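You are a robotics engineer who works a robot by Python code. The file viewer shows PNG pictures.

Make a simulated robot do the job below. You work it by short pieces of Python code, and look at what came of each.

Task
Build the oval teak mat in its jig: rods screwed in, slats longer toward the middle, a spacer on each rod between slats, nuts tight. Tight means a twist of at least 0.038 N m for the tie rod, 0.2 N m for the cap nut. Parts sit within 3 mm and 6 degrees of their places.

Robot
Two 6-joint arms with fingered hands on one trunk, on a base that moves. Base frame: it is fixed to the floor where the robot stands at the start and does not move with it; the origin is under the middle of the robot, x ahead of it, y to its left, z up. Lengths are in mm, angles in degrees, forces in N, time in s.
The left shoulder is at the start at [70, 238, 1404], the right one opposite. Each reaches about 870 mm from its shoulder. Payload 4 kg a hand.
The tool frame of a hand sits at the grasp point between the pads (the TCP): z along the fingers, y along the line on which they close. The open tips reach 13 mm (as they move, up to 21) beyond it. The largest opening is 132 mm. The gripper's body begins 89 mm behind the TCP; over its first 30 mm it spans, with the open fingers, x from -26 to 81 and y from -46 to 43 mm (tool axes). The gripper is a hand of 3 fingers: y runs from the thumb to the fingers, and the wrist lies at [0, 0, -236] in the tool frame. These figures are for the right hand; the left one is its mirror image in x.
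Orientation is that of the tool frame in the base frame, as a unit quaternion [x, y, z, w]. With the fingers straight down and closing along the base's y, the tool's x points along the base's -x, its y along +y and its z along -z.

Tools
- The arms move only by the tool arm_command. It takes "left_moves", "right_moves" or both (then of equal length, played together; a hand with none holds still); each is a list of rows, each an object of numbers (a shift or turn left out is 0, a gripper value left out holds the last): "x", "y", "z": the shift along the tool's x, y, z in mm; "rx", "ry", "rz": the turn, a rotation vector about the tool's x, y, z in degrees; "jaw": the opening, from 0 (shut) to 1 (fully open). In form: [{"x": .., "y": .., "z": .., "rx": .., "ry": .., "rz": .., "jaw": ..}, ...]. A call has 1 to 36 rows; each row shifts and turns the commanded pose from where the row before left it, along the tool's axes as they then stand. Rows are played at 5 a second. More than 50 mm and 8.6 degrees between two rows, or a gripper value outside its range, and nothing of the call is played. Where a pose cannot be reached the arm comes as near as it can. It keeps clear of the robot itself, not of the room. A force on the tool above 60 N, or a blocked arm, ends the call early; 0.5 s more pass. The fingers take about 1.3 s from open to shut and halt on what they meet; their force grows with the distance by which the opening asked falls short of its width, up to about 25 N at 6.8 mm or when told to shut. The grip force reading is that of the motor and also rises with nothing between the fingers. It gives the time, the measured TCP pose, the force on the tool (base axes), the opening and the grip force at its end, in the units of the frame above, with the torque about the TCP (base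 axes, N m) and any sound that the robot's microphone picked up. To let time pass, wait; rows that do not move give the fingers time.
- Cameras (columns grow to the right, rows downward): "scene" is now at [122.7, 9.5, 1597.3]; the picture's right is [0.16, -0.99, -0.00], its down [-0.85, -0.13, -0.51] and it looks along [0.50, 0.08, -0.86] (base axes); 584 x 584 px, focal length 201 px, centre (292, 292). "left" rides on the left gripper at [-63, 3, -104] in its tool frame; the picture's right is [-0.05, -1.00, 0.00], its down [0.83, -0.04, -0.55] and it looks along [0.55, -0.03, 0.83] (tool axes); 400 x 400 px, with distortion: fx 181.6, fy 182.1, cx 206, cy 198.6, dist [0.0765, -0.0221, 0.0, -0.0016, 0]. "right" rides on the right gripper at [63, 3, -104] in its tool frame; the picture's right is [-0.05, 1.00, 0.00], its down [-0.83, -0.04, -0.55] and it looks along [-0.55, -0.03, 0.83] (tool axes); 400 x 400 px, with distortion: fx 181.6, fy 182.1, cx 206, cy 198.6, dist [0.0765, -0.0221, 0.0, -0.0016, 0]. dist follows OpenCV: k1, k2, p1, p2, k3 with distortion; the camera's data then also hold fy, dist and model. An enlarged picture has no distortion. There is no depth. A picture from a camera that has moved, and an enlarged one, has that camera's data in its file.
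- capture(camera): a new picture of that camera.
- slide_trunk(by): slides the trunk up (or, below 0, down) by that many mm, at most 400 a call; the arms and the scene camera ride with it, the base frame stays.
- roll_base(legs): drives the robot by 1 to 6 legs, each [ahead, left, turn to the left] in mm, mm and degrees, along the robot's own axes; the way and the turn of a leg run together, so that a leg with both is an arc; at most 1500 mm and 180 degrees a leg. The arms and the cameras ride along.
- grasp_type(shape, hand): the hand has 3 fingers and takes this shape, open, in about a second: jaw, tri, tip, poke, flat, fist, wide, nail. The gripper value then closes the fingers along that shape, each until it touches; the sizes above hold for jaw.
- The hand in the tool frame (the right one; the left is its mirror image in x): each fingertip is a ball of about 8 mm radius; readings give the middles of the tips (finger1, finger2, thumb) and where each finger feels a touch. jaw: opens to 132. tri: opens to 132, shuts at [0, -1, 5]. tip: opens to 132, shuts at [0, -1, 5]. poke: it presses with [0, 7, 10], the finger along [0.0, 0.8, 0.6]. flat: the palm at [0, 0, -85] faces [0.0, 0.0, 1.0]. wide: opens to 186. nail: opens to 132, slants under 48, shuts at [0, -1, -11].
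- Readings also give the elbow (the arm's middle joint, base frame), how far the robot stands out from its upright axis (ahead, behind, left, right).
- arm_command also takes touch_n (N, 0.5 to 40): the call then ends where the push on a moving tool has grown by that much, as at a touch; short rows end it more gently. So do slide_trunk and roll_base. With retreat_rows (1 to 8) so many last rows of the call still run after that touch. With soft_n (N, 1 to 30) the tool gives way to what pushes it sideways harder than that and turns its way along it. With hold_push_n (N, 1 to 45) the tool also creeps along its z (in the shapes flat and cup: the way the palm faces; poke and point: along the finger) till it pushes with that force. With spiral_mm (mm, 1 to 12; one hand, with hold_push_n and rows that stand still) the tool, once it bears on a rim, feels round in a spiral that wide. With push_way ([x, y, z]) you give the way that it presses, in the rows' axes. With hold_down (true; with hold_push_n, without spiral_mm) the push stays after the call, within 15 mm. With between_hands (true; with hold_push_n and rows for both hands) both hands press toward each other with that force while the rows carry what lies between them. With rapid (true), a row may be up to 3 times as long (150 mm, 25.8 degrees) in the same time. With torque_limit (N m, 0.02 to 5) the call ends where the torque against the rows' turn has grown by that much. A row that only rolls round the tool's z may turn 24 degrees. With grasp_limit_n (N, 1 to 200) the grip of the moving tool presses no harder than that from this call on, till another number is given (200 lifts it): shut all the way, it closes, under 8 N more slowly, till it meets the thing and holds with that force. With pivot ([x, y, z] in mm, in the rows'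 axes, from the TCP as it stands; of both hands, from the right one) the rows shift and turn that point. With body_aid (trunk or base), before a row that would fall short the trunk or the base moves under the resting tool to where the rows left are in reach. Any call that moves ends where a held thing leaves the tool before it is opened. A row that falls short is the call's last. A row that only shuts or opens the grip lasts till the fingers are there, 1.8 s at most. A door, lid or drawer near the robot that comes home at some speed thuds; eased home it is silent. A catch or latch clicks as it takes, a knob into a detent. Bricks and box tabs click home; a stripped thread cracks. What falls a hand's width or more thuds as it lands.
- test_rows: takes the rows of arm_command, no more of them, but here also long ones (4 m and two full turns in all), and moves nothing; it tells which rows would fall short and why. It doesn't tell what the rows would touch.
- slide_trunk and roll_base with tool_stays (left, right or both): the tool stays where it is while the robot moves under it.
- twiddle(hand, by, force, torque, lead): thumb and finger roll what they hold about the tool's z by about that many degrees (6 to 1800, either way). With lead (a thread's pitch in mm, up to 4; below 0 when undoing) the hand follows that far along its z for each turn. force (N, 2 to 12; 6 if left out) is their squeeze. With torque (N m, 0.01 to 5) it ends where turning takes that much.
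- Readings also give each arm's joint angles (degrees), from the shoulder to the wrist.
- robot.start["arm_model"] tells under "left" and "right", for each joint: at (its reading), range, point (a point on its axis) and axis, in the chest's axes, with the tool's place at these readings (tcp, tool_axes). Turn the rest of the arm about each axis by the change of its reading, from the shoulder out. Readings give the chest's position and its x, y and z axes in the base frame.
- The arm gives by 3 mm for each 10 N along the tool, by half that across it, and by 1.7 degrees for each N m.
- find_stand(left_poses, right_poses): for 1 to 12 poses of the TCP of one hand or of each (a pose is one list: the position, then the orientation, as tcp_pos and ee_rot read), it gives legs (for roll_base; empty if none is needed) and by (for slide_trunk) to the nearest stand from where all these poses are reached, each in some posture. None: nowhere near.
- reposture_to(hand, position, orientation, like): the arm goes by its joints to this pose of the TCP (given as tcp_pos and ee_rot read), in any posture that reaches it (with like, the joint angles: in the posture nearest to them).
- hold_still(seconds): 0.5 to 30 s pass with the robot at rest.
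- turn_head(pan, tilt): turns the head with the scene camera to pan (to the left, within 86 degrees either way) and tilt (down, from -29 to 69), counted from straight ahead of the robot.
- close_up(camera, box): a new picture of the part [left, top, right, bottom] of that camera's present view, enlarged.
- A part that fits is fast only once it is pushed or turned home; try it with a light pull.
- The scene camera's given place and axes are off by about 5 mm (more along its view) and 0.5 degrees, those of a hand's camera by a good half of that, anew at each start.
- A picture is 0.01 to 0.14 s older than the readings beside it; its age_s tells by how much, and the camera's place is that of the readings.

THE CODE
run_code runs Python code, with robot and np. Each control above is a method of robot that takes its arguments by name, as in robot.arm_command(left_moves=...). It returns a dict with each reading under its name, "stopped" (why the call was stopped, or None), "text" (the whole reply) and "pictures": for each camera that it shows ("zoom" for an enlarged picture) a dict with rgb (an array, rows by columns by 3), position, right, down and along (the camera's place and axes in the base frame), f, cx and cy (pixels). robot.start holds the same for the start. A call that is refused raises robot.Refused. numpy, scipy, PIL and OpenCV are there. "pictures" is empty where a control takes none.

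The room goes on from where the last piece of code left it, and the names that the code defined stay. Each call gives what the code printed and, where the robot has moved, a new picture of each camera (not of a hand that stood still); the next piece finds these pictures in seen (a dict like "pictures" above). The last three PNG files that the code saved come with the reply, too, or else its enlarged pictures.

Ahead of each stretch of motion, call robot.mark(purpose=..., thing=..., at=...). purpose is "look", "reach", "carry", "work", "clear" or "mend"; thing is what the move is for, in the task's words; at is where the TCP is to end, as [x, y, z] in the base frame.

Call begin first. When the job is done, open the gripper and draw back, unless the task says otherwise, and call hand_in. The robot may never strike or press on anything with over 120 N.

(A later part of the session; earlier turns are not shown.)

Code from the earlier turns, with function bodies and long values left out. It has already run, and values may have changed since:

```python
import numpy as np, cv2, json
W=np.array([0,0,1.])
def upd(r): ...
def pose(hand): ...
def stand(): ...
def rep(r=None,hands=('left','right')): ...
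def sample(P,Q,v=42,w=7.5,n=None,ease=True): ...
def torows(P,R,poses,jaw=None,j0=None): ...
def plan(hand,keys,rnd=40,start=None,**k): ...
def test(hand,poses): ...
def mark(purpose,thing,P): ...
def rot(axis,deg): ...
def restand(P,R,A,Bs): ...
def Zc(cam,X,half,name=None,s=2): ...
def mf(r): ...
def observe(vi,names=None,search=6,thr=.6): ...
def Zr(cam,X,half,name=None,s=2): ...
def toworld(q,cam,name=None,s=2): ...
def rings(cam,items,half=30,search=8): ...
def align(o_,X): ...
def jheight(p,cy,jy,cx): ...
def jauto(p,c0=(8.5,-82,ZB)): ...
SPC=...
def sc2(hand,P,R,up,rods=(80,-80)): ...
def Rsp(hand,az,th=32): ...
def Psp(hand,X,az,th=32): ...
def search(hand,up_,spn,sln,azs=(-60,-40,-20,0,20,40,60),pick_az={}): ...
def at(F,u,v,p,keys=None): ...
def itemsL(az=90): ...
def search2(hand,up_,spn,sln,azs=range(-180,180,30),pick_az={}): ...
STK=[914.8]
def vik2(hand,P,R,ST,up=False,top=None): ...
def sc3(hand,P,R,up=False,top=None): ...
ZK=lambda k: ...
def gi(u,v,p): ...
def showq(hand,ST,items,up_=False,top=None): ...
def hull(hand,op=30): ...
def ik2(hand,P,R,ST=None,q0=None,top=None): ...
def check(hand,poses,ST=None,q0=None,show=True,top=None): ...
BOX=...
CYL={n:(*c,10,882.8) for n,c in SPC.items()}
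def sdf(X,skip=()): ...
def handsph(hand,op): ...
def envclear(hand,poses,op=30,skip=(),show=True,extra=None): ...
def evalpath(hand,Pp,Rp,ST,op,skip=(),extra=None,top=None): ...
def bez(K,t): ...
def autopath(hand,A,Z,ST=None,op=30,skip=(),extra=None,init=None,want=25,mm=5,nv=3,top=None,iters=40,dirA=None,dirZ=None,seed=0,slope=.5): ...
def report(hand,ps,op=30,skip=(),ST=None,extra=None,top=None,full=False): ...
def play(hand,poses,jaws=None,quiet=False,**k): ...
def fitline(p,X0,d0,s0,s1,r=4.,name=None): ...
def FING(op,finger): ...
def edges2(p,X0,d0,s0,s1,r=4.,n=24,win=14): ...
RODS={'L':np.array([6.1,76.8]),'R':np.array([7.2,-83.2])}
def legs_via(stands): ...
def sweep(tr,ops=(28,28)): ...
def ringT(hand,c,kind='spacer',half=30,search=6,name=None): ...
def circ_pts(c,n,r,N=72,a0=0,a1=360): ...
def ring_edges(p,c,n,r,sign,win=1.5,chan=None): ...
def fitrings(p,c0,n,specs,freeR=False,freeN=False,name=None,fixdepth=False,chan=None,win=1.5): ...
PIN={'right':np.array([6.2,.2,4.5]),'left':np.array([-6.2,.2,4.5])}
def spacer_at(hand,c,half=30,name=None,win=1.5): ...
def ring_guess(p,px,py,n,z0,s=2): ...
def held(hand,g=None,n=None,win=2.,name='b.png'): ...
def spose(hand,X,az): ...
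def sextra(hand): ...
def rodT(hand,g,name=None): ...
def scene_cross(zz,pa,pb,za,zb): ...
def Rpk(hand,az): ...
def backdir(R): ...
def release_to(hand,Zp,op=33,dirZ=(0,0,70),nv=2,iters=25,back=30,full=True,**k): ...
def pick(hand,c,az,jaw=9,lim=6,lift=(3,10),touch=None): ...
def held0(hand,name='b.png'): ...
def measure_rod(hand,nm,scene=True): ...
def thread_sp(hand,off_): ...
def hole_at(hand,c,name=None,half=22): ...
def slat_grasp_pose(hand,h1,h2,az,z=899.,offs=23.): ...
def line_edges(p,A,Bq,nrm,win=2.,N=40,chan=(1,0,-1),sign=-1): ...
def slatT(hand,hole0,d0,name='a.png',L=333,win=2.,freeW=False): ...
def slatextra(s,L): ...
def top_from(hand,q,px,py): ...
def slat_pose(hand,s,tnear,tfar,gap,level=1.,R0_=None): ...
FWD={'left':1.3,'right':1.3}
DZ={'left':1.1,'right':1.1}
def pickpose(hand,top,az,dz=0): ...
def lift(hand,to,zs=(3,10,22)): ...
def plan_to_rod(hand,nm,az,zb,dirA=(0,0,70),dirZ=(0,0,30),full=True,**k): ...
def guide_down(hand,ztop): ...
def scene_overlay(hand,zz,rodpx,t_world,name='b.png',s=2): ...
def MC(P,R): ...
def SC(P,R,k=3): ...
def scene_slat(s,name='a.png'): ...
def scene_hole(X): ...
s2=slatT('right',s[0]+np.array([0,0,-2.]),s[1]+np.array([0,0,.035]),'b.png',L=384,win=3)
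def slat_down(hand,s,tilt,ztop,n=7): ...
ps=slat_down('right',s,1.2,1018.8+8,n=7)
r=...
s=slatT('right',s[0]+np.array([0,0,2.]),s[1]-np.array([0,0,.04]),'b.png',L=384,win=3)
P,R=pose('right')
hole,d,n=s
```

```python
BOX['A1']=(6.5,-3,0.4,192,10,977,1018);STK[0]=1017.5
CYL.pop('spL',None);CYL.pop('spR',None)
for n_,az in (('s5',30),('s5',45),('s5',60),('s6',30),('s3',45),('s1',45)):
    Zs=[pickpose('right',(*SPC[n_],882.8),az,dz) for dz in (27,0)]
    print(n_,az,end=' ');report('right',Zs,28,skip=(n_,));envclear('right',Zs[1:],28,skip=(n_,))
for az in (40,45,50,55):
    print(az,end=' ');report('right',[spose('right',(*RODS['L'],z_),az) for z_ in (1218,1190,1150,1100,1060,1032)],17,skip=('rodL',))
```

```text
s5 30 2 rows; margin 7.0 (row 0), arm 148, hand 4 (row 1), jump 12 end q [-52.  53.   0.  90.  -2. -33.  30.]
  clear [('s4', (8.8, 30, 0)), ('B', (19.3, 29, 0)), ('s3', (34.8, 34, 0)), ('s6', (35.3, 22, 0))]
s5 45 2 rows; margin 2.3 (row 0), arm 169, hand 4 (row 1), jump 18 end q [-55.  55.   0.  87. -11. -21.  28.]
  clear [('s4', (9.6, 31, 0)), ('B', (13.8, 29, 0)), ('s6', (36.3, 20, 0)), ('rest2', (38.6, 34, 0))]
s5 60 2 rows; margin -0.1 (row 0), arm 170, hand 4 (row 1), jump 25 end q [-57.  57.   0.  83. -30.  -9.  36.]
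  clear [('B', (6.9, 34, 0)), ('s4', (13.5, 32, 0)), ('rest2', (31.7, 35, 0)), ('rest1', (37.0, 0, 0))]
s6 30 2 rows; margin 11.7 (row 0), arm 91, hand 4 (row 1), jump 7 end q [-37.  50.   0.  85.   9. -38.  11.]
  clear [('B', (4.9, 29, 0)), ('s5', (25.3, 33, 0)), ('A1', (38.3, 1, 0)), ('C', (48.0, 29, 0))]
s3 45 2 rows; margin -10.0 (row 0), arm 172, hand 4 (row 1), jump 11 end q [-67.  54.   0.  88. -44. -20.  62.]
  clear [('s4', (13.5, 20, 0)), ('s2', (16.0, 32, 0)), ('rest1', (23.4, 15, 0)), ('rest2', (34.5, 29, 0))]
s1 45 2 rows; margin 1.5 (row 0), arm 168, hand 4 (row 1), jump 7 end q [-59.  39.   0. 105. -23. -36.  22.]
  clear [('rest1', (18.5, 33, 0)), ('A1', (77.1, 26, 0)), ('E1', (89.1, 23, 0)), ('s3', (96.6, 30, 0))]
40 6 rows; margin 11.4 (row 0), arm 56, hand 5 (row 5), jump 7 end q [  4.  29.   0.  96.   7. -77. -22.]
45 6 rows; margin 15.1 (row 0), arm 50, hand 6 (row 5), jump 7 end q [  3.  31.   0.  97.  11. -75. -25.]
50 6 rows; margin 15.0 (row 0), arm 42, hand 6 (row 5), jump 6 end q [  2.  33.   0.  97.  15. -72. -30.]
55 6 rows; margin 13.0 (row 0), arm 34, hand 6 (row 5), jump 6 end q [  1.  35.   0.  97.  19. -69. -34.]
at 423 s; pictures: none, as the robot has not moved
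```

```python
S1=stand();S2=np.array([-435,-427,70.6,1491.])
def picktable(ST,names,azs=np.arange(-30,121,15),skip=()):
    print('az  ',' '.join('%7d'%a for a in azs))
    for n_ in names:
        o=[]
        for az in azs:
            Zs=[pickpose('right',(*SPC[n_],882.8),az,dz) for dz in (27,0)]
            q,m,cl,d=evalpath('right',np.array([z[0] for z in Zs]),np.array([z[1] for z in Zs]),np.array(ST,float),28,(n_,)+tuple(skip),None,None)
            c=envclear('right',Zs[1:],28,skip=(n_,)+tuple(skip),show=False)[0][1][0]
            o.append('%3d/%3d'%(max(m.min(),-99),c))
        print(n_,' ',' '.join(o))
picktable(S1,['s1','s2','s3','s4','s5','s6']);picktable(S2,['s1','s2','s3','s4','s5','s6'])
```

```text
az       -30     -15       0      15      30      45      60      75      90     105     120
s1    23/ 41  23/ 40  17/ 34  11/ 30   6/ 25   1/ 18  -2/ 14  -5/ 17  -6/ 23  -9/ 32 -12/ 36
s2     1/ 19  -2/ 13  -7/ 12 -10/ 15 -12/ 21 -13/ 22 -13/ 22 -10/ 21  -9/ 17 -13/ 12  -2/  9
s3    10/  3   7/  7   1/ 11  -3/  9  -7/ 10 -10/ 13 -10/ 18  -9/ 17  -8/ 17 -11/ 14  -2/  8
s4    11/ -9  10/ -4   8/  0   2/  3  -2/  7  -5/  1  -6/ -2  -4/ -8 -10/-12  -8/-17   8/-18
s5    14/  2  13/  8  12/ 11  10/ 10   6/  8   2/  9   0/  6  -2/ -3  -4/ -7  -2/-12   5/-13
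s6    18/-10  17/ -6  15/ -4  13/  1  11/  4   9/  0   8/ -6   8/-13   8/-16   1/-19  -7/-19
az       -30     -15       0      15      30      45      60      75      90     105     120
s1    16/ 41  15/ 40  17/ 34  22/ 30  23/ 25  20/ 18  17/ 14  15/ 17  15/ 23  16/ 32  14/ 36
s2    20/ 19  19/ 13  15/ 12   9/ 15   4/ 21   0/ 22  -2/ 22  -3/ 21  -2/ 17  -4/ 12   6/  9
s3    24/  3  24/  7  22/ 11  20/  9  15/ 10  10/ 13   7/ 18   6/ 17   5/ 17  -3/ 14  -7/  8
s4    25/ -9  24/ -4  22/  0  20/  3  17/  7  14/  1  12/ -2  10/ -8   9/-12   9/-17  -2/-18
s5    25/  2  28/  8  26/ 11  24/ 10  21/  8  18/  9  15/  6  13/ -3  12/ -7  12/-12   7/-13
s6    26/-10  31/ -6  30/ -4  28/  1  25/  4  22/  0  20/ -6  18/-13  17/-16  16/-19  10/-19
at 423 s; pictures: none, as the robot has not moved
```

```python
P,R=pose('right');az=15;Zp=pickpose('right',(*SPC['s5'],882.8),az,27)
Ru=rot((1,0,0),-1.0)@R
k1=(P+W*22,R);k2=(P+W*46+np.array([4,0,0]),R)
path=sample(*autopath('right',k2,Zp,op=32,dirA=(110,0,15),dirZ=(0,0,70),nv=3,iters=30,want=30))
ps=[(P,R),(P+W*6,R),k1,k2]+path;report('right',ps[1:],32,full=True);test('right',ps)
```

```text
[[   6  -25 1010    1   43   90   43  -90   86   18   14    5]
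 [   6  -25 1026    1   45   93   45  -92   87   18   28    5]
 [  10  -25 1050    2   48   95   49  -93   89   16   51   12]
 [  30  -25 1054    4   50   91   51  -94   86   15   58   22]
 [  67  -29 1068    8   53   83   54  -96   77   14   81   40]
 [  94  -45 1084    8   56   81   56  -98   69   12  104   40]
 [ 109  -64 1088    6   59   81   57  -99   62   11  114   43]
 [ 119  -83 1087    3   61   82   57  -99   56   10  116   52]
 [ 129 -102 1083    0   63   83   56  -98   50    9  112   65]
 [ 138 -120 1076   -3   64   83   55  -97   44    8  107   73]
 [ 147 -139 1068   -6   65   84   54  -96   38    8  100   66]
 [ 155 -157 1058  -10   65   85   53  -94   33    7   93   57]
 [ 162 -175 1046  -14   66   85   51  -92   28    7   86   54]
 [ 167 -193 1034  -18   67   87   49  -89   23    7   81   57]
 [ 169 -213 1018  -24   68   88   48  -85   20    6   79   58]
 [ 166 -233  999  -32   69   91   45  -78   19    5   85   51]
 [ 157 -254  976  -41   71   95   41  -69   22    5  103   30]
 [ 145 -269  953  -49   69   98   31  -60   29    5  134   34]
 [ 137 -276  934  -52   65   99   19  -54   35    7  139   24]
 [ 135 -278  922  -53   61   98   10  -49   40   10  140   20]
 [ 135 -278  917  -53   59   97    6  -47   42   11  141   19]]
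21 rows; margin 4.6 (row 16), arm 14, hand 5 (row 0), jump 12 end q [-53.  59.   0.  97.   6. -47.  42.]
every row is in reach
right fingertips at the last pose, as now bent (base frame): [[667.0, -217.0, 909.0], [687.0, -210.0, 922.0], [687.0, -242.0, 912.0]]
at 423 s; pictures: scene
```

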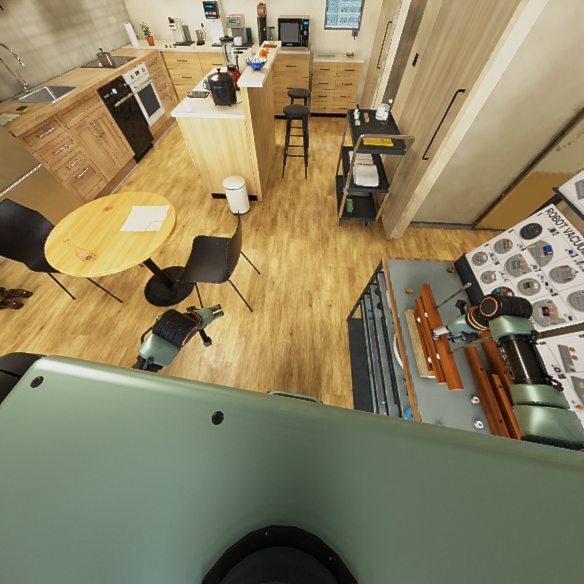

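```python
mark('clear','slat',ps[4][0]);
mark('reach','spacer',Zp[0])
r=play('right',ps,{0:32,10:28})
c,e=spacer_at('right',(*SPC['s5'],882.8),name='a.png');print(c,e)
z=Zc('scene',(7,-3,990),55,'b.png',1)
```

```text
stopped: None | t 429.0
right joints allow a turn about the tool's z of: [130.0, -210.0] stops so far: 1
right P [ 135.69 -277.92  919.1 ] z [ 0.52  0.1  -0.85] x [-0.86  0.08 -0.51] F [ 0.07 -0.35  0.5 ] M [-0.02 -0.01  0.01] open 27.6 grip 0.0 q [-52.9, 59.4, 0.0, 97.8, 6.4, -47.7, 41.3]
stand [-501.46 -413.34   85.31 1490.3 ]
[ 135.93 -275.52  881.44] 0.01597115602539212
at 429 s; pictures: scene, right, a.png, b.png
```

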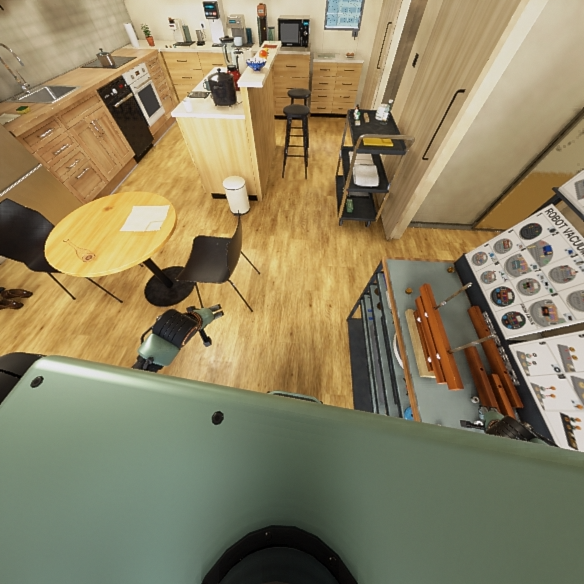

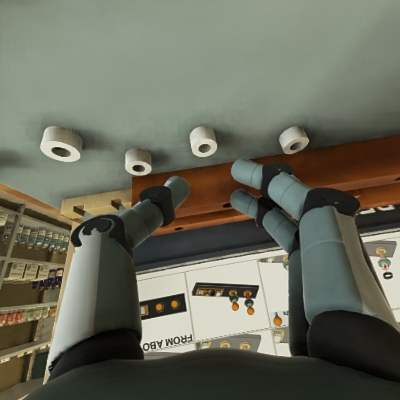

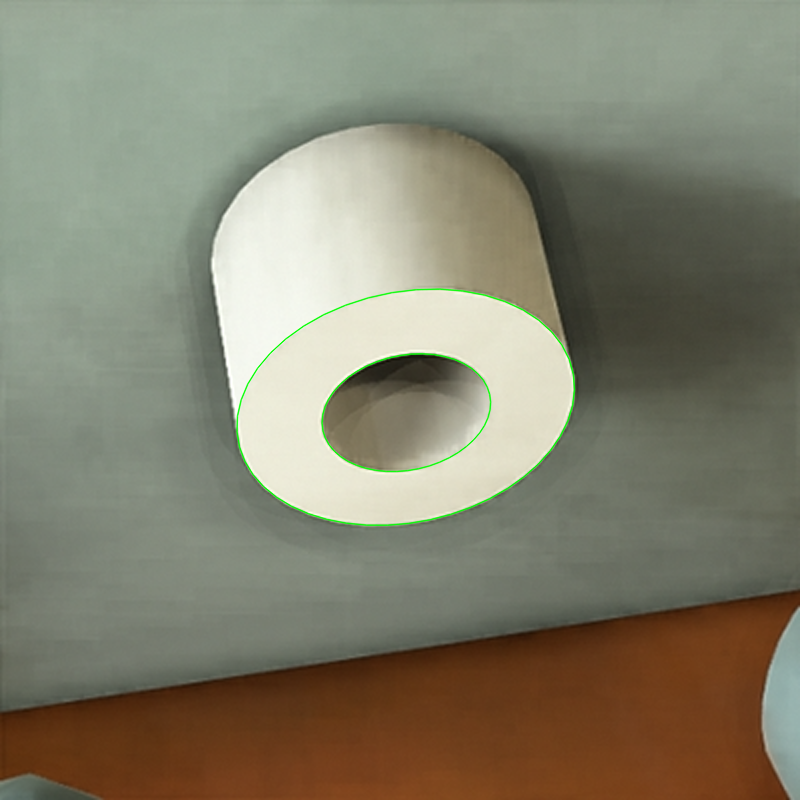

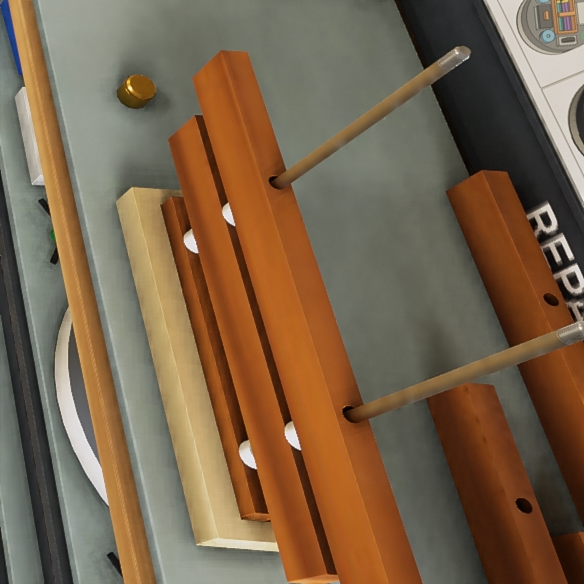

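```python
r=pick('right',c,15)
lift('right',(*RODS['L'],1225));del CYL['s5']
ps,ok=plan_to_rod('right','L',45,STK[0]+14.3,dirA=(0,0,90),dirZ=(0,-20,30),nv=3,iters=30)
```

```text
shift [  2.16   0.14 -30.3 ]
down None [-2.64 -1.35  2.9 ] [-0.16 -1.76  4.6 ] [None, None, [5.0, -25.0, 13.6]]
shut 12.9 5.6 [[13.8, 11.2, 12.2], None, [1.9, -9.0, 4.2]] [ 1.38 -0.87  4.2 ]
stopped: None | t 433.1
right joints allow a turn about the tool's z of: [130.0, -210.0] stops so far: 1
right P [ 137.48 -278.85  909.1 ] z [ 0.52  0.11 -0.85] x [-0.85  0.08 -0.51] F [0.07 0.72 0.6 ] M [-0.02  0.01  0.01] open 12.8 grip 3.2 q [-50.6, 56.4, 0.0, 95.6, 5.5, -46.7, 38.4]
stand [-501.46 -413.34   85.31 1490.6 ]
[[9.2, 8.3, 5.6], None, [3.6, -8.6, 4.4]] [[12.6, 13.6, 5.9], [-11.8, 10.9, 4.0], [0.2, -15.2, 4.0]]
held [4.85 0.77 6.26] [-0.49  0.18 -0.85] rms 0.030 axis in bench [-0.02  0.05  1.  ]
6 rows; margin 16.5 (row 0), arm 56, hand 6 (row 5), jump 5 end q [  3.  29.   0.  97.   8. -76. -26.]
[[ 137 -279  917  -50   56   97    3  -52   38   12  132   16]
 [ 136 -277  938  -48   54  101   -1  -63   36   13  126   26]
 [ 134 -274  967  -46   52  105   -4  -75   33   14  125   41]
 [ 130 -265 1005  -44   52  109   -7  -86   29   14  133   42]
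 [ 127 -252 1044  -42   54  114   -7  -96   25   13  132   38]
 [ 124 -234 1081  -40   57  118   -5 -103   22   11  119   51]
 [ 122 -212 1116  -37   62  121    0 -108   20    7  109   63]
 [ 121 -186 1148  -33   68  123    6 -110   18    5  108   39]
 [ 121 -156 1177  -28   73  124   13 -111   16    4  115   31]
 [ 121 -123 1202  -21   74  123   18 -111   11    3  130   31]
 [ 119  -88 1224  -11   71  122   19 -111    1    4  148   36]
 [ 116  -51 1242   -1   66  119   20 -111   -8    4  168   63]
 [ 109  -14 1256    8   61  115   22 -110  -16    5  180   94]
 [  95   18 1263   14   57  112   25 -109  -20    6  176   93]
 [  74   43 1263   17   55  111   30 -106  -21    9  168   76]
 [  40   62 1252   17   52  112   32 -103  -20   12  159   48]
 [  15   70 1237   16   48  114   29 -102  -20   13  146   24]
 [   8   75 1226   16   43  114   24 -102  -23   13  134   12]]
18 rows; margin 3.2 (row 9), arm 108, hand 12 (row 17), jump 12 end q [  16.   43.    0.  114.   24. -102.  -23.]
every row is in reach
at 433 s; pictures: scene, right, b.png
```

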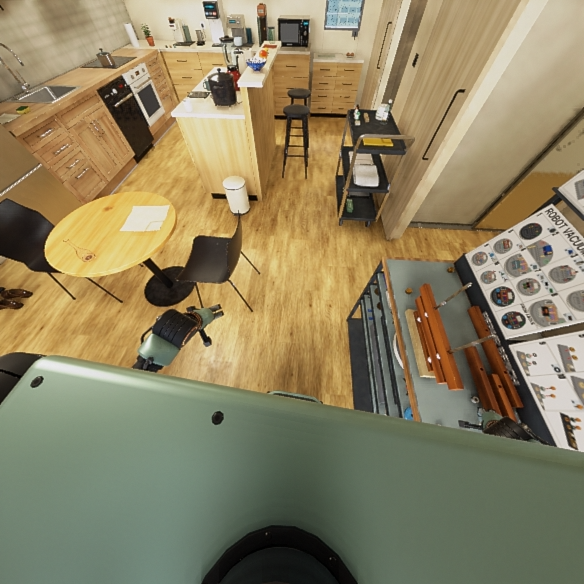

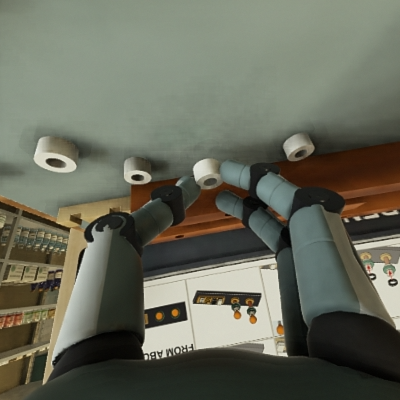

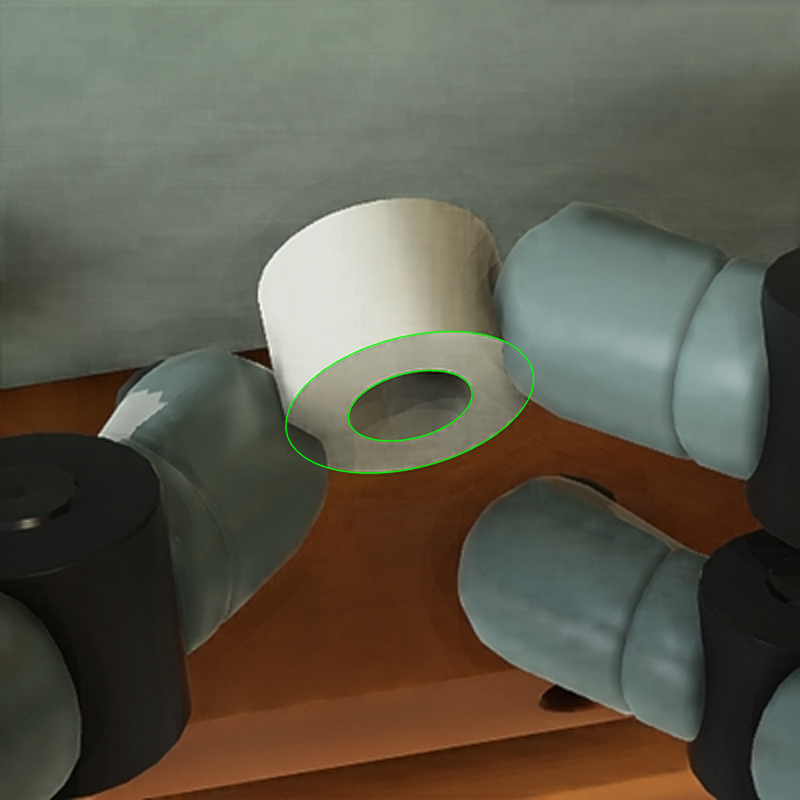

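```python
mark('carry','spacer',ps[-1][0]);r=play('right',ps);print(r.get('right_touch'))
off_=measure_rod('right','L');print(off_)
```

```text
stopped: None | t 437.7
right joints allow a turn about the tool's z of: [190.0, -140.0] stops so far: 1
right P [   6.24   76.83 1225.3 ] z [ 0.37  0.37 -0.85] x [-0.8  -0.34 -0.49] F [0.13 0.59 0.5 ] M [0.03 0.01 0.01] open 10.3 grip 3.4 q [16.8, 41.7, 0.0, 113.4, 22.4, -103.7, -23.4]
stand [-501.46 -413.34   85.31 1491.7 ]
[[8.9, 8.2, 4.7], None, [3.5, -9.0, 4.4]]
held [4.61 1.19 7.73] [-0.47  0.22 -0.85] rms 0.031 axis in bench [-0.04  0.03  1.  ]
 rod [   6.85   79.   1186.7 ] offset [  1.54   0.21 -17.97]
 rod [   7.07   79.03 1186.52] offset [  1.76   0.25 -18.15]
 rod [   7.35   79.36 1186.15] offset [  2.04   0.58 -18.51]
 by height [   5.43   78.03 1188.2 ] [  0.12  -0.75 -16.46]
[  1.31   0.06 -17.72]
at 438 s; pictures: scene, right, a.png, c.png
```

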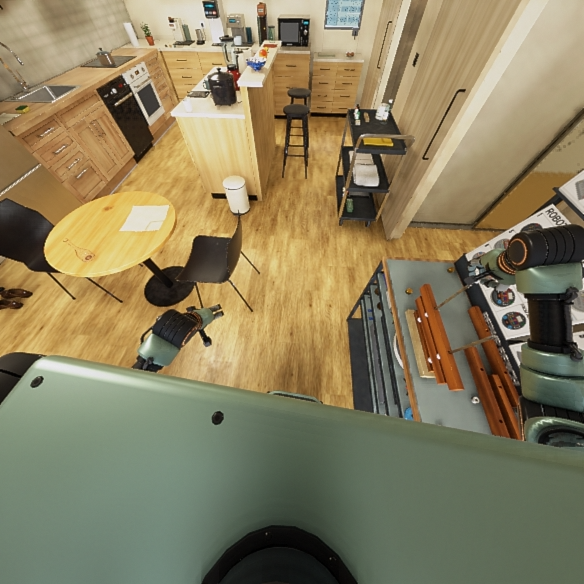

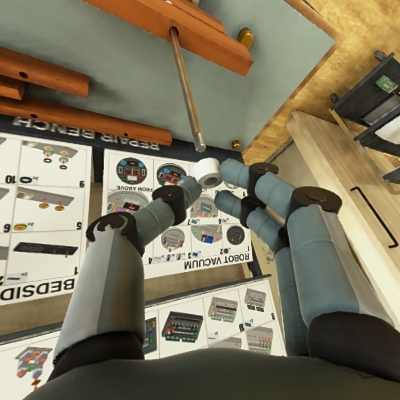

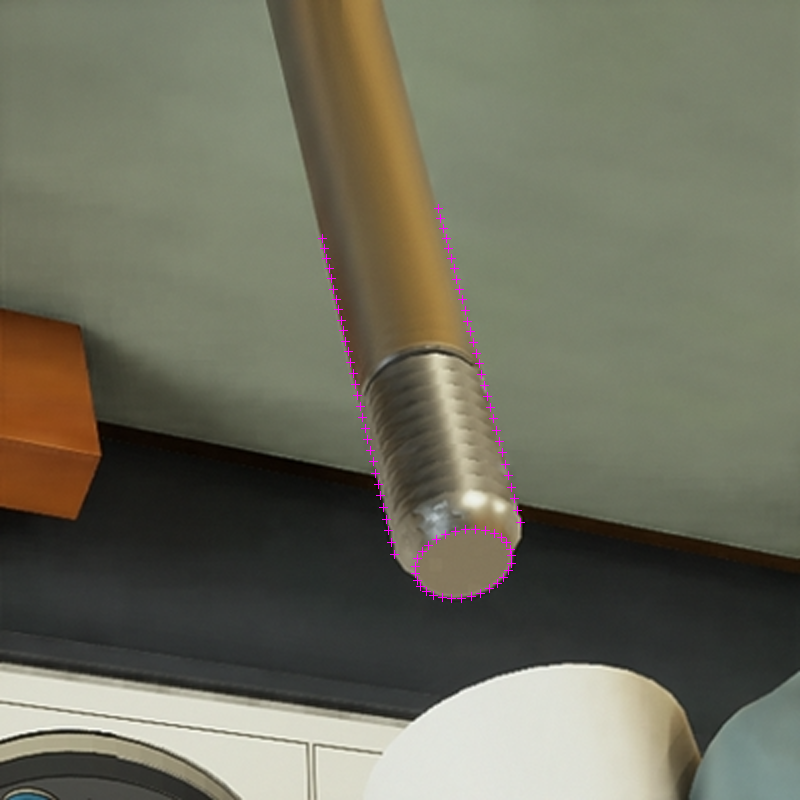

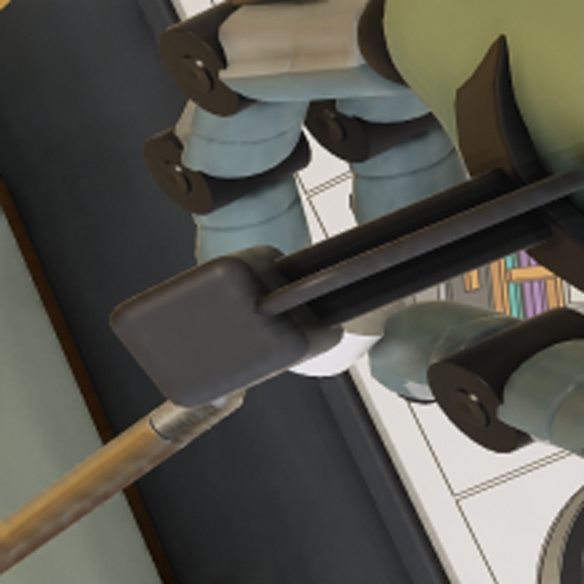

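```python
r=thread_sp('right',np.array([1.5,0.2,-18.0]))
if not r['stopped']:
    r=guide_down('right',STK[0]+14.3)
    print(r['stopped'], pose('right')[0])
```

```text
stopped: None | t 439.9
right joints allow a turn about the tool's z of: [190.0, -140.0] stops so far: 1
right P [   9.53   76.17 1194.  ] z [ 0.37  0.37 -0.85] x [-0.8  -0.34 -0.49] F [0.2  0.24 0.5 ] M [ 0.01 -0.02  0.02] open 10.3 grip 3.3 q [13.2, 40.7, 0.0, 111.7, 20.6, -98.9, -23.4]
stand [-501.46 -413.34   85.31 1491.7 ]
[[9.3, 8.0, 3.7], None, [3.4, -8.0, 4.7]]
held [4.81 1.25 7.35] [-0.45  0.21 -0.87] rms 0.035 axis in bench [-0.05  0.01  1.  ]
stopped: None | t 441.9
right joints allow a turn about the tool's z of: [200.0, -140.0] stops so far: 1
right P [   8.76   77.23 1037.4 ] z [ 0.37  0.37 -0.85] x [-0.8  -0.34 -0.49] F [-0.76 -0.56 -0.7 ] M [-0.01  0.04  0.04] open 10.3 grip 3.3 q [4.4, 28.3, 0.0, 96.3, 7.2, -76.6, -27.0]
stand [-501.46 -413.34   85.31 1491.7 ]
[[9.1, 8.3, 5.1], None, [2.7, -7.9, 3.8]]
None [   8.76   77.23 1037.4 ]
at 442 s; pictures: scene, right, b.png
```

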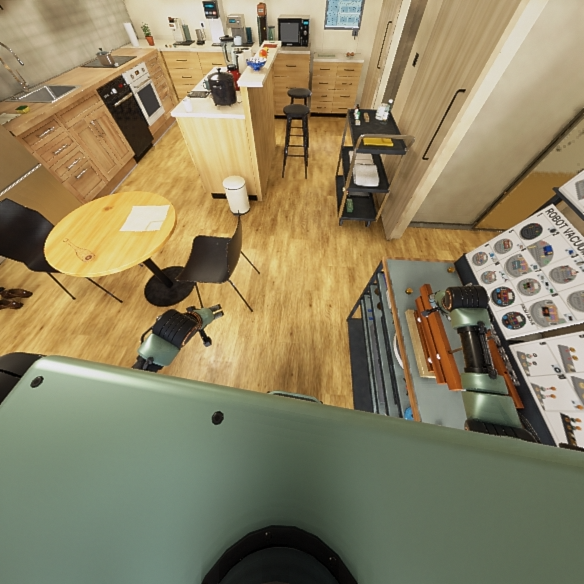

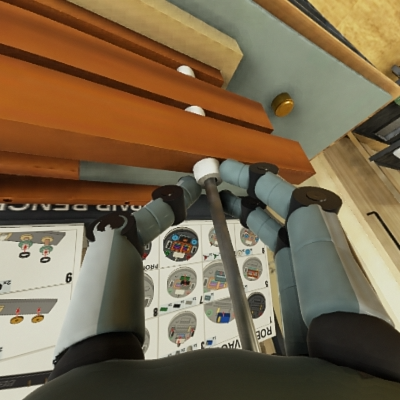

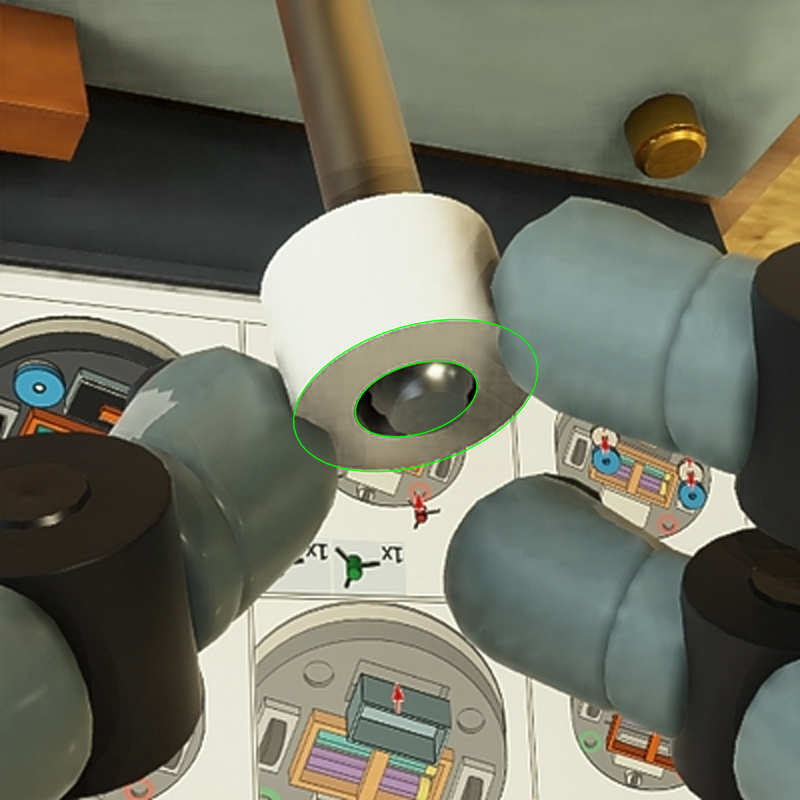

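```python
CYL['spL']=(6.1,76.8,9.6,1030)
S0=stand();S2=np.array([-435,-427,70.6,S0[3]]);az=40
Zp=pickpose('right',(*SPC['s3'],882.8),az,27)
Xe=(Zp[0]+np.array([-40,35,150]),Zp[1]);Xp=restand(*Xe,S2,S0);print(Xp[0])
ps=release_to('right',Xp,op=33,dirZ=(-50,60,0),nv=2,want=35);test('right',ps)
L_,tr=legs_via([S2[:3]]);print(L_)
pp=[restand(*Xp,S0,np.r_[t,S0[3]]) for t in tr];print(np.array([p for p,_ in pp]).round());envclear('right',pp,30)
```

```text
[ -27.83 -191.6  1067.17]
[[  -5   70 1040    2   28   99    6  -78  -26   26   67    5]
 [ -19   61 1051    1   28  104    7  -80  -25   26   78   15]
 [ -40   32 1063   -5   30  112    8  -83  -23   25   97   34]
 [ -52   -4 1069  -13   34  120    9  -82  -18   23  114   39]
 [ -57  -42 1070  -22   42  127   11  -79  -11   17  132   37]
 [ -58  -80 1070  -34   54  132   12  -74    1   12  154   37]
 [ -56 -118 1069  -49   76  136    8  -66   25    2  174   47]
 [ -49 -155 1067  -62   90  138    0  -66   45  -99  172   42]
 [ -36 -181 1067  -67   90  139   -5  -66   48  -99  182   36]
 [ -28 -192 1067  -69   90  138   -7  -66   49  -99  190   36]]
10 rows; margin -99.0 (row 7), arm 67, hand 5 (row 0), jump 25 end q [-69.  90.   0. 138.  -7. -66.  49.]
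right hand would fall short: row 9, 10, 11 (row 9: the arm can't take that pose from this posture; short by 33.0 mm and 1.0 degrees; the last pose is in reach with the trunk moved by -550.0 mm; with body_aid the robot looks for a place from which the rows are in reach)
right fingertips at the last pose, as now bent (base frame): [[481.0, -206.0, 1059.0], [496.0, -191.0, 1071.0], [512.0, -212.0, 1062.0]]
[[0.509423098957129, -68.03355625458885, -14.71093497808843]]
[[ -12. -208. 1067.]
 [   2. -224. 1067.]
 [  17. -241. 1067.]
 [  30. -259. 1067.]
 [  43. -277. 1067.]
 [  56. -295. 1067.]
 [  68. -314. 1067.]
 [  79. -333. 1067.]]
  clear [('A1', (38.8, 11, 1)), ('rodR', (87.4, 23, 0)), ('E1', (92.7, 11, 1)), ('base', (156.3, 11, 0))]
at 442 s; pictures: scene
```

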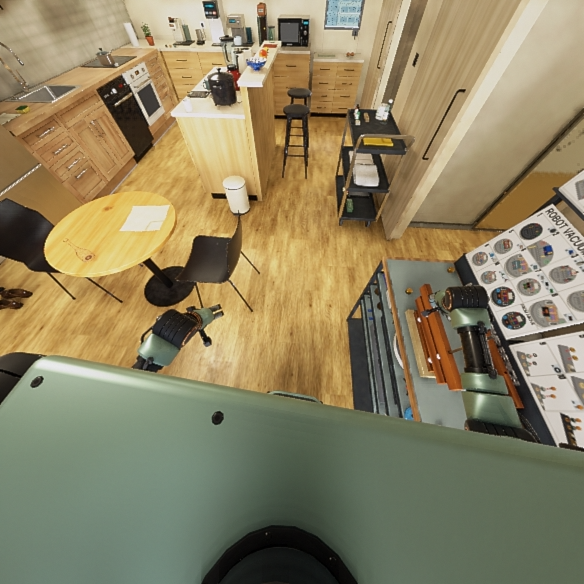

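```python
P,R=pose('right');b=backdir(R);k1=P+b*16+W*3
Xm=(np.array([-48,25,1062.]),R)
ps=[(P,R),(k1,R)]+plan('right',[Xm],start=(k1,R));report('right',ps[1:],33,full=True)
report('right',[Xm],33,ST=S2)
ps2=sample(*autopath('right',Xm,Zp,ST=S2,op=30,dirA=(-20,-40,0),dirZ=(0,0,70),nv=3,iters=35,want=30,init=[[-60,-20,10],[-70,-40,20],[-40,-30,10]]))
report('right',ps2,30,ST=S2,full=True)
```

```text
[[  -5   70 1040    2   28   99    6  -78  -26   26   67    5]
 [ -17   58 1046    0   28  103    6  -80  -25   26   77   11]
 [ -40   33 1058   -4   27  111    4  -83  -22   26   99   30]
 [ -48   25 1062   -6   27  114    4  -85  -22   27  108   38]]
4 rows; margin 26.2 (row 1), arm 67, hand 5 (row 0), jump 8 end q [ -6.  27.   0. 114.   4. -85. -22.]
1 rows; margin -8.3 (row 0), arm -42, hand 38 (row 0), jump 0 end q [  7. -16.   0. 103. -28. -79. -50.]
[[ -53    7 1061    4  -14  107  -23  -81  -51   -6  -35   41]
 [ -55  -33 1060   -3  -11  115  -17  -83  -52   -1  -18   37]
 [ -51  -72 1061   -9   -7  122  -12  -85  -50    5    5   32]
 [ -42 -111 1065  -15   -1  128   -8  -85  -46   14   38   36]
 [ -31 -149 1068  -21    8  133   -3  -84  -39   11   72   34]
 [ -16 -186 1067  -28   19  137    0  -81  -29    7  102   33]
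 [   1 -222 1061  -36   32  138    2  -76  -16    6  102   34]
 [  19 -254 1046  -44   43  137    1  -69   -4    7  102   38]
 [  39 -281 1025  -50   49  133   -2  -63    5   11  102   52]
 [  59 -306 1001  -54   52  128   -5  -57   10   12  102   74]
 [  81 -329  977  -56   54  122   -8  -51   14   10  102   78]
 [ 103 -352  953  -57   55  116   -9  -44   16    9  102   55]
 [ 117 -366  931  -56   52  110   -9  -38   14   10  102   34]
 [ 119 -368  917  -54   49  107   -8  -36   10   12  102   22]]
14 rows; margin -6.0 (row 0), arm -35, hand 22 (row 13), jump 13 end q [-54.  49.   0. 107.  -8. -36.  10.]
at 442 s; pictures: none, as the robot has not moved
```

```python
Xp=(np.array([-62,-95,1066.]),R)
ps=release_to('right',Xp,op=33,dirZ=(0,50,0),nv=2,want=35);test('right',ps)
pp=[restand(*Xp,S0,np.r_[t,S0[3]]) for t in tr];print(np.array([p for p,_ in pp]).round());envclear('right',pp,30)
az=30;Zp=pickpose('right',(*SPC['s3'],882.8),az,27)
ps2=sample(*autopath('right',pp[-1],Zp,ST=S2,op=30,dirZ=(0,0,70),nv=2,iters=25,want=30))
report('right',ps2,30,ST=S2,full=True)
```

```text
[[  -5   70 1040    2   28   99    6  -78  -26   26   67    5]
 [ -19   61 1053    0   27  104    5  -79  -25   26   81   16]
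 [ -39   29 1065   -6   29  114    5  -82  -21   25  101   35]
 [ -49  -10 1066  -14   34  121    8  -83  -15   23  116   37]
 [ -57  -50 1066  -22   40  127    9  -82   -7   17  136   39]
 [ -61  -81 1066  -30   45  131    9  -80    0   13  155   44]
 [ -62  -95 1066  -33   49  133    9  -79    4   11  164   51]]
7 rows; margin 11.1 (row 6), arm 67, hand 5 (row 0), jump 9 end q [-33.  49.   0. 133.   9. -79.   4.]
every row is in reach
right fingertips at the last pose, as now bent (base frame): [[414.0, -126.0, 1059.0], [431.0, -114.0, 1070.0], [443.0, -137.0, 1061.0]]
[[ -44. -110. 1066.]
 [ -26. -126. 1066.]
 [  -8. -142. 1066.]
 [   9. -159. 1066.]
 [  25. -176. 1066.]
 [  41. -194. 1066.]
 [  56. -212. 1066.]
 [  71. -231. 1066.]]
  clear [('rodR', (20.9, 20, 2)), ('A1', (31.0, 29, 2)), ('E1', (82.2, 29, 2)), ('base', (136.5, 29, 1))]
[[  75 -244 1053  -37   52  132    8  -75    7   12  102   49]
 [  83 -270 1026  -42   52  129    5  -69   10   14  102   52]
 [  92 -298 1002  -47   54  125    2  -63   14   13  102   70]
 [ 103 -328  981  -52   56  121   -2  -57   19   12  102   78]
 [ 114 -355  956  -54   54  116   -5  -51   20   12  102   57]
 [ 119 -367  930  -52   49  111   -7  -46   16   14  102   34]
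 [ 119 -368  917  -51   45  108   -7  -44   13   15  102   22]]
7 rows; margin 11.7 (row 4), arm 102, hand 22 (row 6), jump 6 end q [-51.  45.   0. 108.  -7. -44.  13.]
at 442 s; pictures: scene
```

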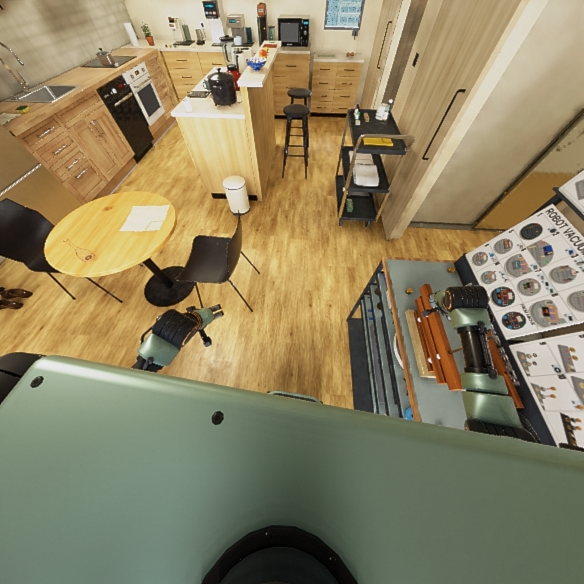

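```python
Xp=(np.array([-68,-110,1066.]),R)
ps=release_to('right',Xp,op=33,dirZ=(0,50,0),nv=2,want=35,full=False)
pp=[restand(*Xp,S0,np.r_[t,S0[3]]) for t in tr];o=envclear('right',pp,30)
t_=robot.test_rows(right_moves=torows(*pose('right'),ps))['text'];print(t_[:100])
if t_.startswith('every') and o[0][1][0]>25:
    mark('clear','spacer',Xp[0]);r=play('right',ps,{0:33,5:28})
    mark('reach','spacer',Zp[0]);r=robot.roll_base(legs=L_);upd(r);rep(r,('right',))
    ps2=sample(*autopath('right',pose('right'),Zp,op=30,dirZ=(0,0,70),nv=2,iters=25,want=30));report('right',ps2,30)
    z=Zc('scene',(7,-3,1010),55,'b.png',1)
```

```text
8 rows; margin 8.9 (row 7), arm 67, hand 5 (row 0), jump 8 end q [-37.  50.   0. 135.   7. -78.   7.]
  clear [('A1', (31.0, 29, 3)), ('rodR', (36.3, 20, 2)), ('E1', (82.5, 29, 2)), ('base', (139.9, 29, 1))]
every row is in reach
right fingertips at the last pose, as now bent (base frame): [[414.0, -142.0, 
stopped: None | t 445.2
right joints allow a turn about the tool's z of: [160.0, -180.0] stops so far: 1
right P [ -66.06 -110.62 1065.7 ] z [ 0.37  0.38 -0.85] x [-0.8  -0.34 -0.5 ] F [ 0.11 -0.8  -0.5 ] M [-0.01  0.   -0.01] open 27.8 grip 0.1 q [-37.0, 50.8, 0.0, 135.2, 7.2, -77.7, 7.3]
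stand [-501.46 -413.34   85.31 1491.1 ]
stopped: None | t 447.0
stops so far: 1
right P [  66.05 -243.87 1065.6 ] z [ 0.45  0.27 -0.85] x [-0.86 -0.12 -0.49] F [-0.32  0.02 -0.2 ] M [-0.04  0.05  0.02] open 27.8 grip 0.0 q [-37.0, 51.0, 0.0, 135.2, 7.4, -77.7, 7.3]
stand [-434.06 -429.49   70.51 1490.7 ]
7 rows; margin 10.7 (row 0), arm 100, hand 22 (row 6), jump 6 end q [-50.  45.   0. 108.  -7. -44.  12.]
at 447 s; pictures: scene, right, left, b.png
```

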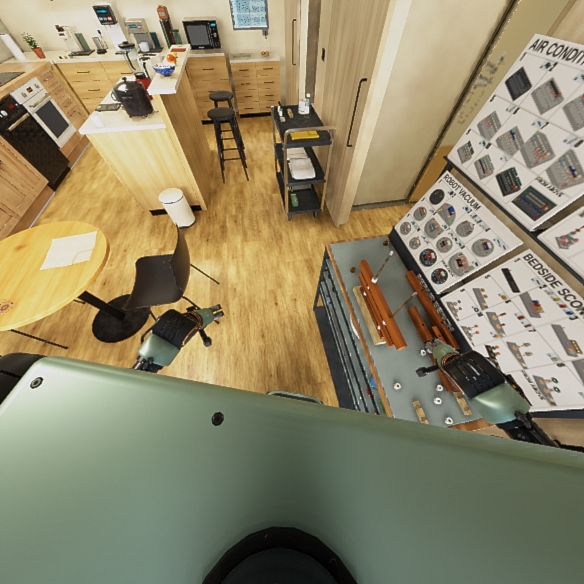

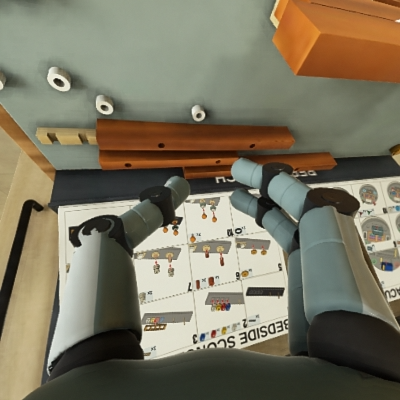

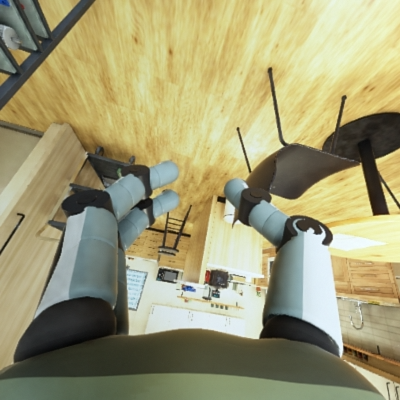

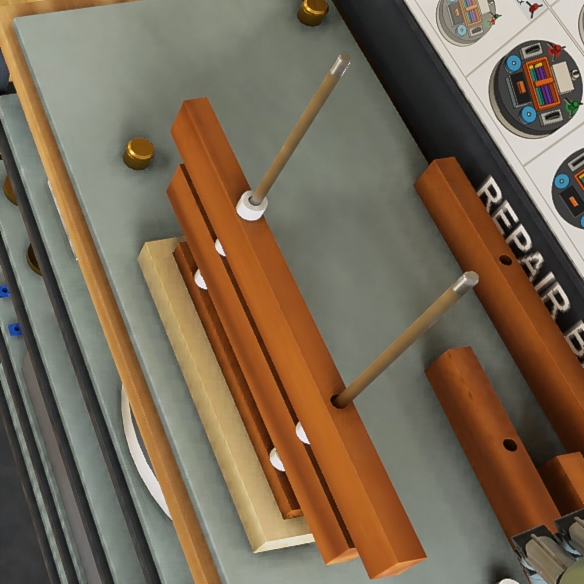

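```python
mark('reach','spacer',Zp[0]);r=play('right',ps2)
c,e=spacer_at('right',(*SPC['s3'],882.8),name='a.png');print(c,e,DZ,FWD,PIN)
```

```text
stopped: None | t 448.9
right joints allow a turn about the tool's z of: [160.0, -180.0] stops so far: 1
right P [ 119.6  -367.09  919.1 ] z [ 0.48  0.24 -0.85] x [-0.84 -0.14 -0.52] F [-0.61  0.35  0.9 ] M [ 0.   -0.02  0.03] open 27.8 grip 0.0 q [-50.7, 45.3, 0.0, 108.9, -7.5, -44.9, 13.0]
stand [-434.15 -429.46   70.51 1492.2 ]
[ 120.11 -364.17  881.21] 0.01576036410722992 {'left': 1.1, 'right': 0.4} {'left': 1.3, 'right': 1.3} {'right': array([6.2, 0.2, 4.5]), 'left': array([-6.2,  0.2,  4.5])}
at 449 s; pictures: scene, right, a.png
```

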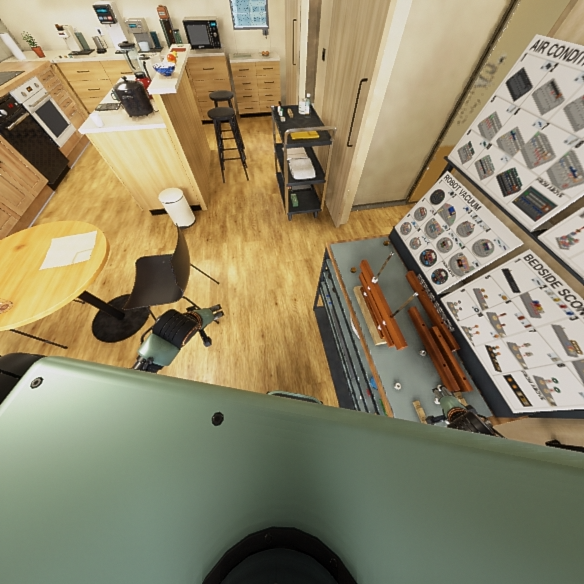

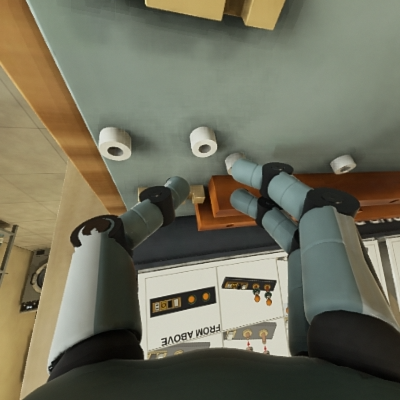

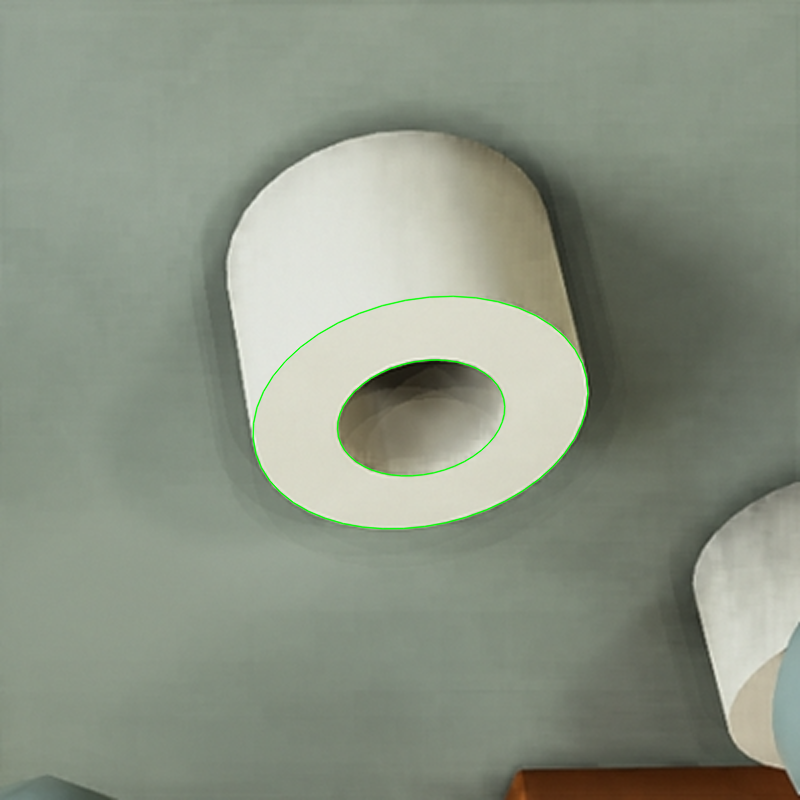

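```python
DZ['right']=0.9
r=pick('right',c,30)
lift('right',(*RODS['R'],1225));del CYL['s3']
ps,ok=plan_to_rod('right','R',88,STK[0]+14.3,dirA=(0,0,90),dirZ=(0,-20,30),nv=3,iters=30)
```

```text
shift [  2.92   1.17 -30.01]
down None [-1.12 -1.24  1.81] [ 0.41 -0.05  5.  ] [None, None, [5.3, -24.8, 14.2]]
shut 14.3 1.6 [[14.9, 17.2, 14.7], None, None] [0.26 1.73 5.9 ]
stopped: None | t 452.9
right joints allow a turn about the tool's z of: [160.0, -180.0] stops so far: 1
right P [ 122.23 -364.8   909.5 ] z [ 0.47  0.24 -0.85] x [-0.85 -0.14 -0.51] F [ 0.02 -0.22 -1.1 ] M [ 0.    0.01 -0.01] open 9.8 grip 1.3 q [-48.4, 43.2, 0.0, 106.4, -6.6, -43.8, 9.8]
stand [-434.15 -429.46   70.51 1491.2 ]
[[9.0, 8.3, 5.8], None, [3.3, -7.5, 3.9]] [[12.3, 15.5, 5.7], [-12.4, 8.3, 4.9], [0.2, -14.2, 4.2]]
held [5.99 1.7  7.2 ] [-0.5   0.21 -0.84] rms 0.030 axis in bench [-0.03  0.07  1.  ]
6 rows; margin 13.1 (row 0), arm 101, hand 9 (row 5), jump 5 end q [-12.  31.   0. 114.  36. -67. -77.]
[[ 123 -362  930  -50   48  110   -5  -47   12   16  101   32]
 [ 124 -340  964  -51   55  117    0  -54   12   13  101   51]
 [ 119 -311  993  -47   59  121    5  -61    8   11  101   74]
 [ 112 -281 1020  -43   60  125   10  -67    2   10  101   70]
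 [ 103 -253 1049  -37   61  128   16  -72   -4   10  101   66]
 [  93 -227 1080  -31   61  131   21  -78  -10    9  101   72]
 [  84 -203 1112  -24   61  133   27  -83  -15    9  101   82]
 [  76 -180 1145  -17   62  135   33  -87  -20    9  101   59]
 [  67 -158 1179  -10   63  135   41  -90  -25    9  101   49]
 [  55 -136 1210   -3   63  135   48  -90  -31    8  101   43]
 [  40 -117 1229    1   62  134   53  -89  -37    9  101   37]
 [  22  -99 1235    3   59  134   55  -87  -44   10  101   25]
 [  12  -87 1231    2   57  133   56  -83  -49   11  101   17]
 [  11  -83 1227    1   58  132   57  -80  -52   11  101   12]]
14 rows; margin 8.4 (row 9), arm 101, hand 12 (row 13), jump 8 end q [  1.  58.   0. 132.  57. -80. -52.]
every row is in reach
at 453 s; pictures: scene, right, b.png
```

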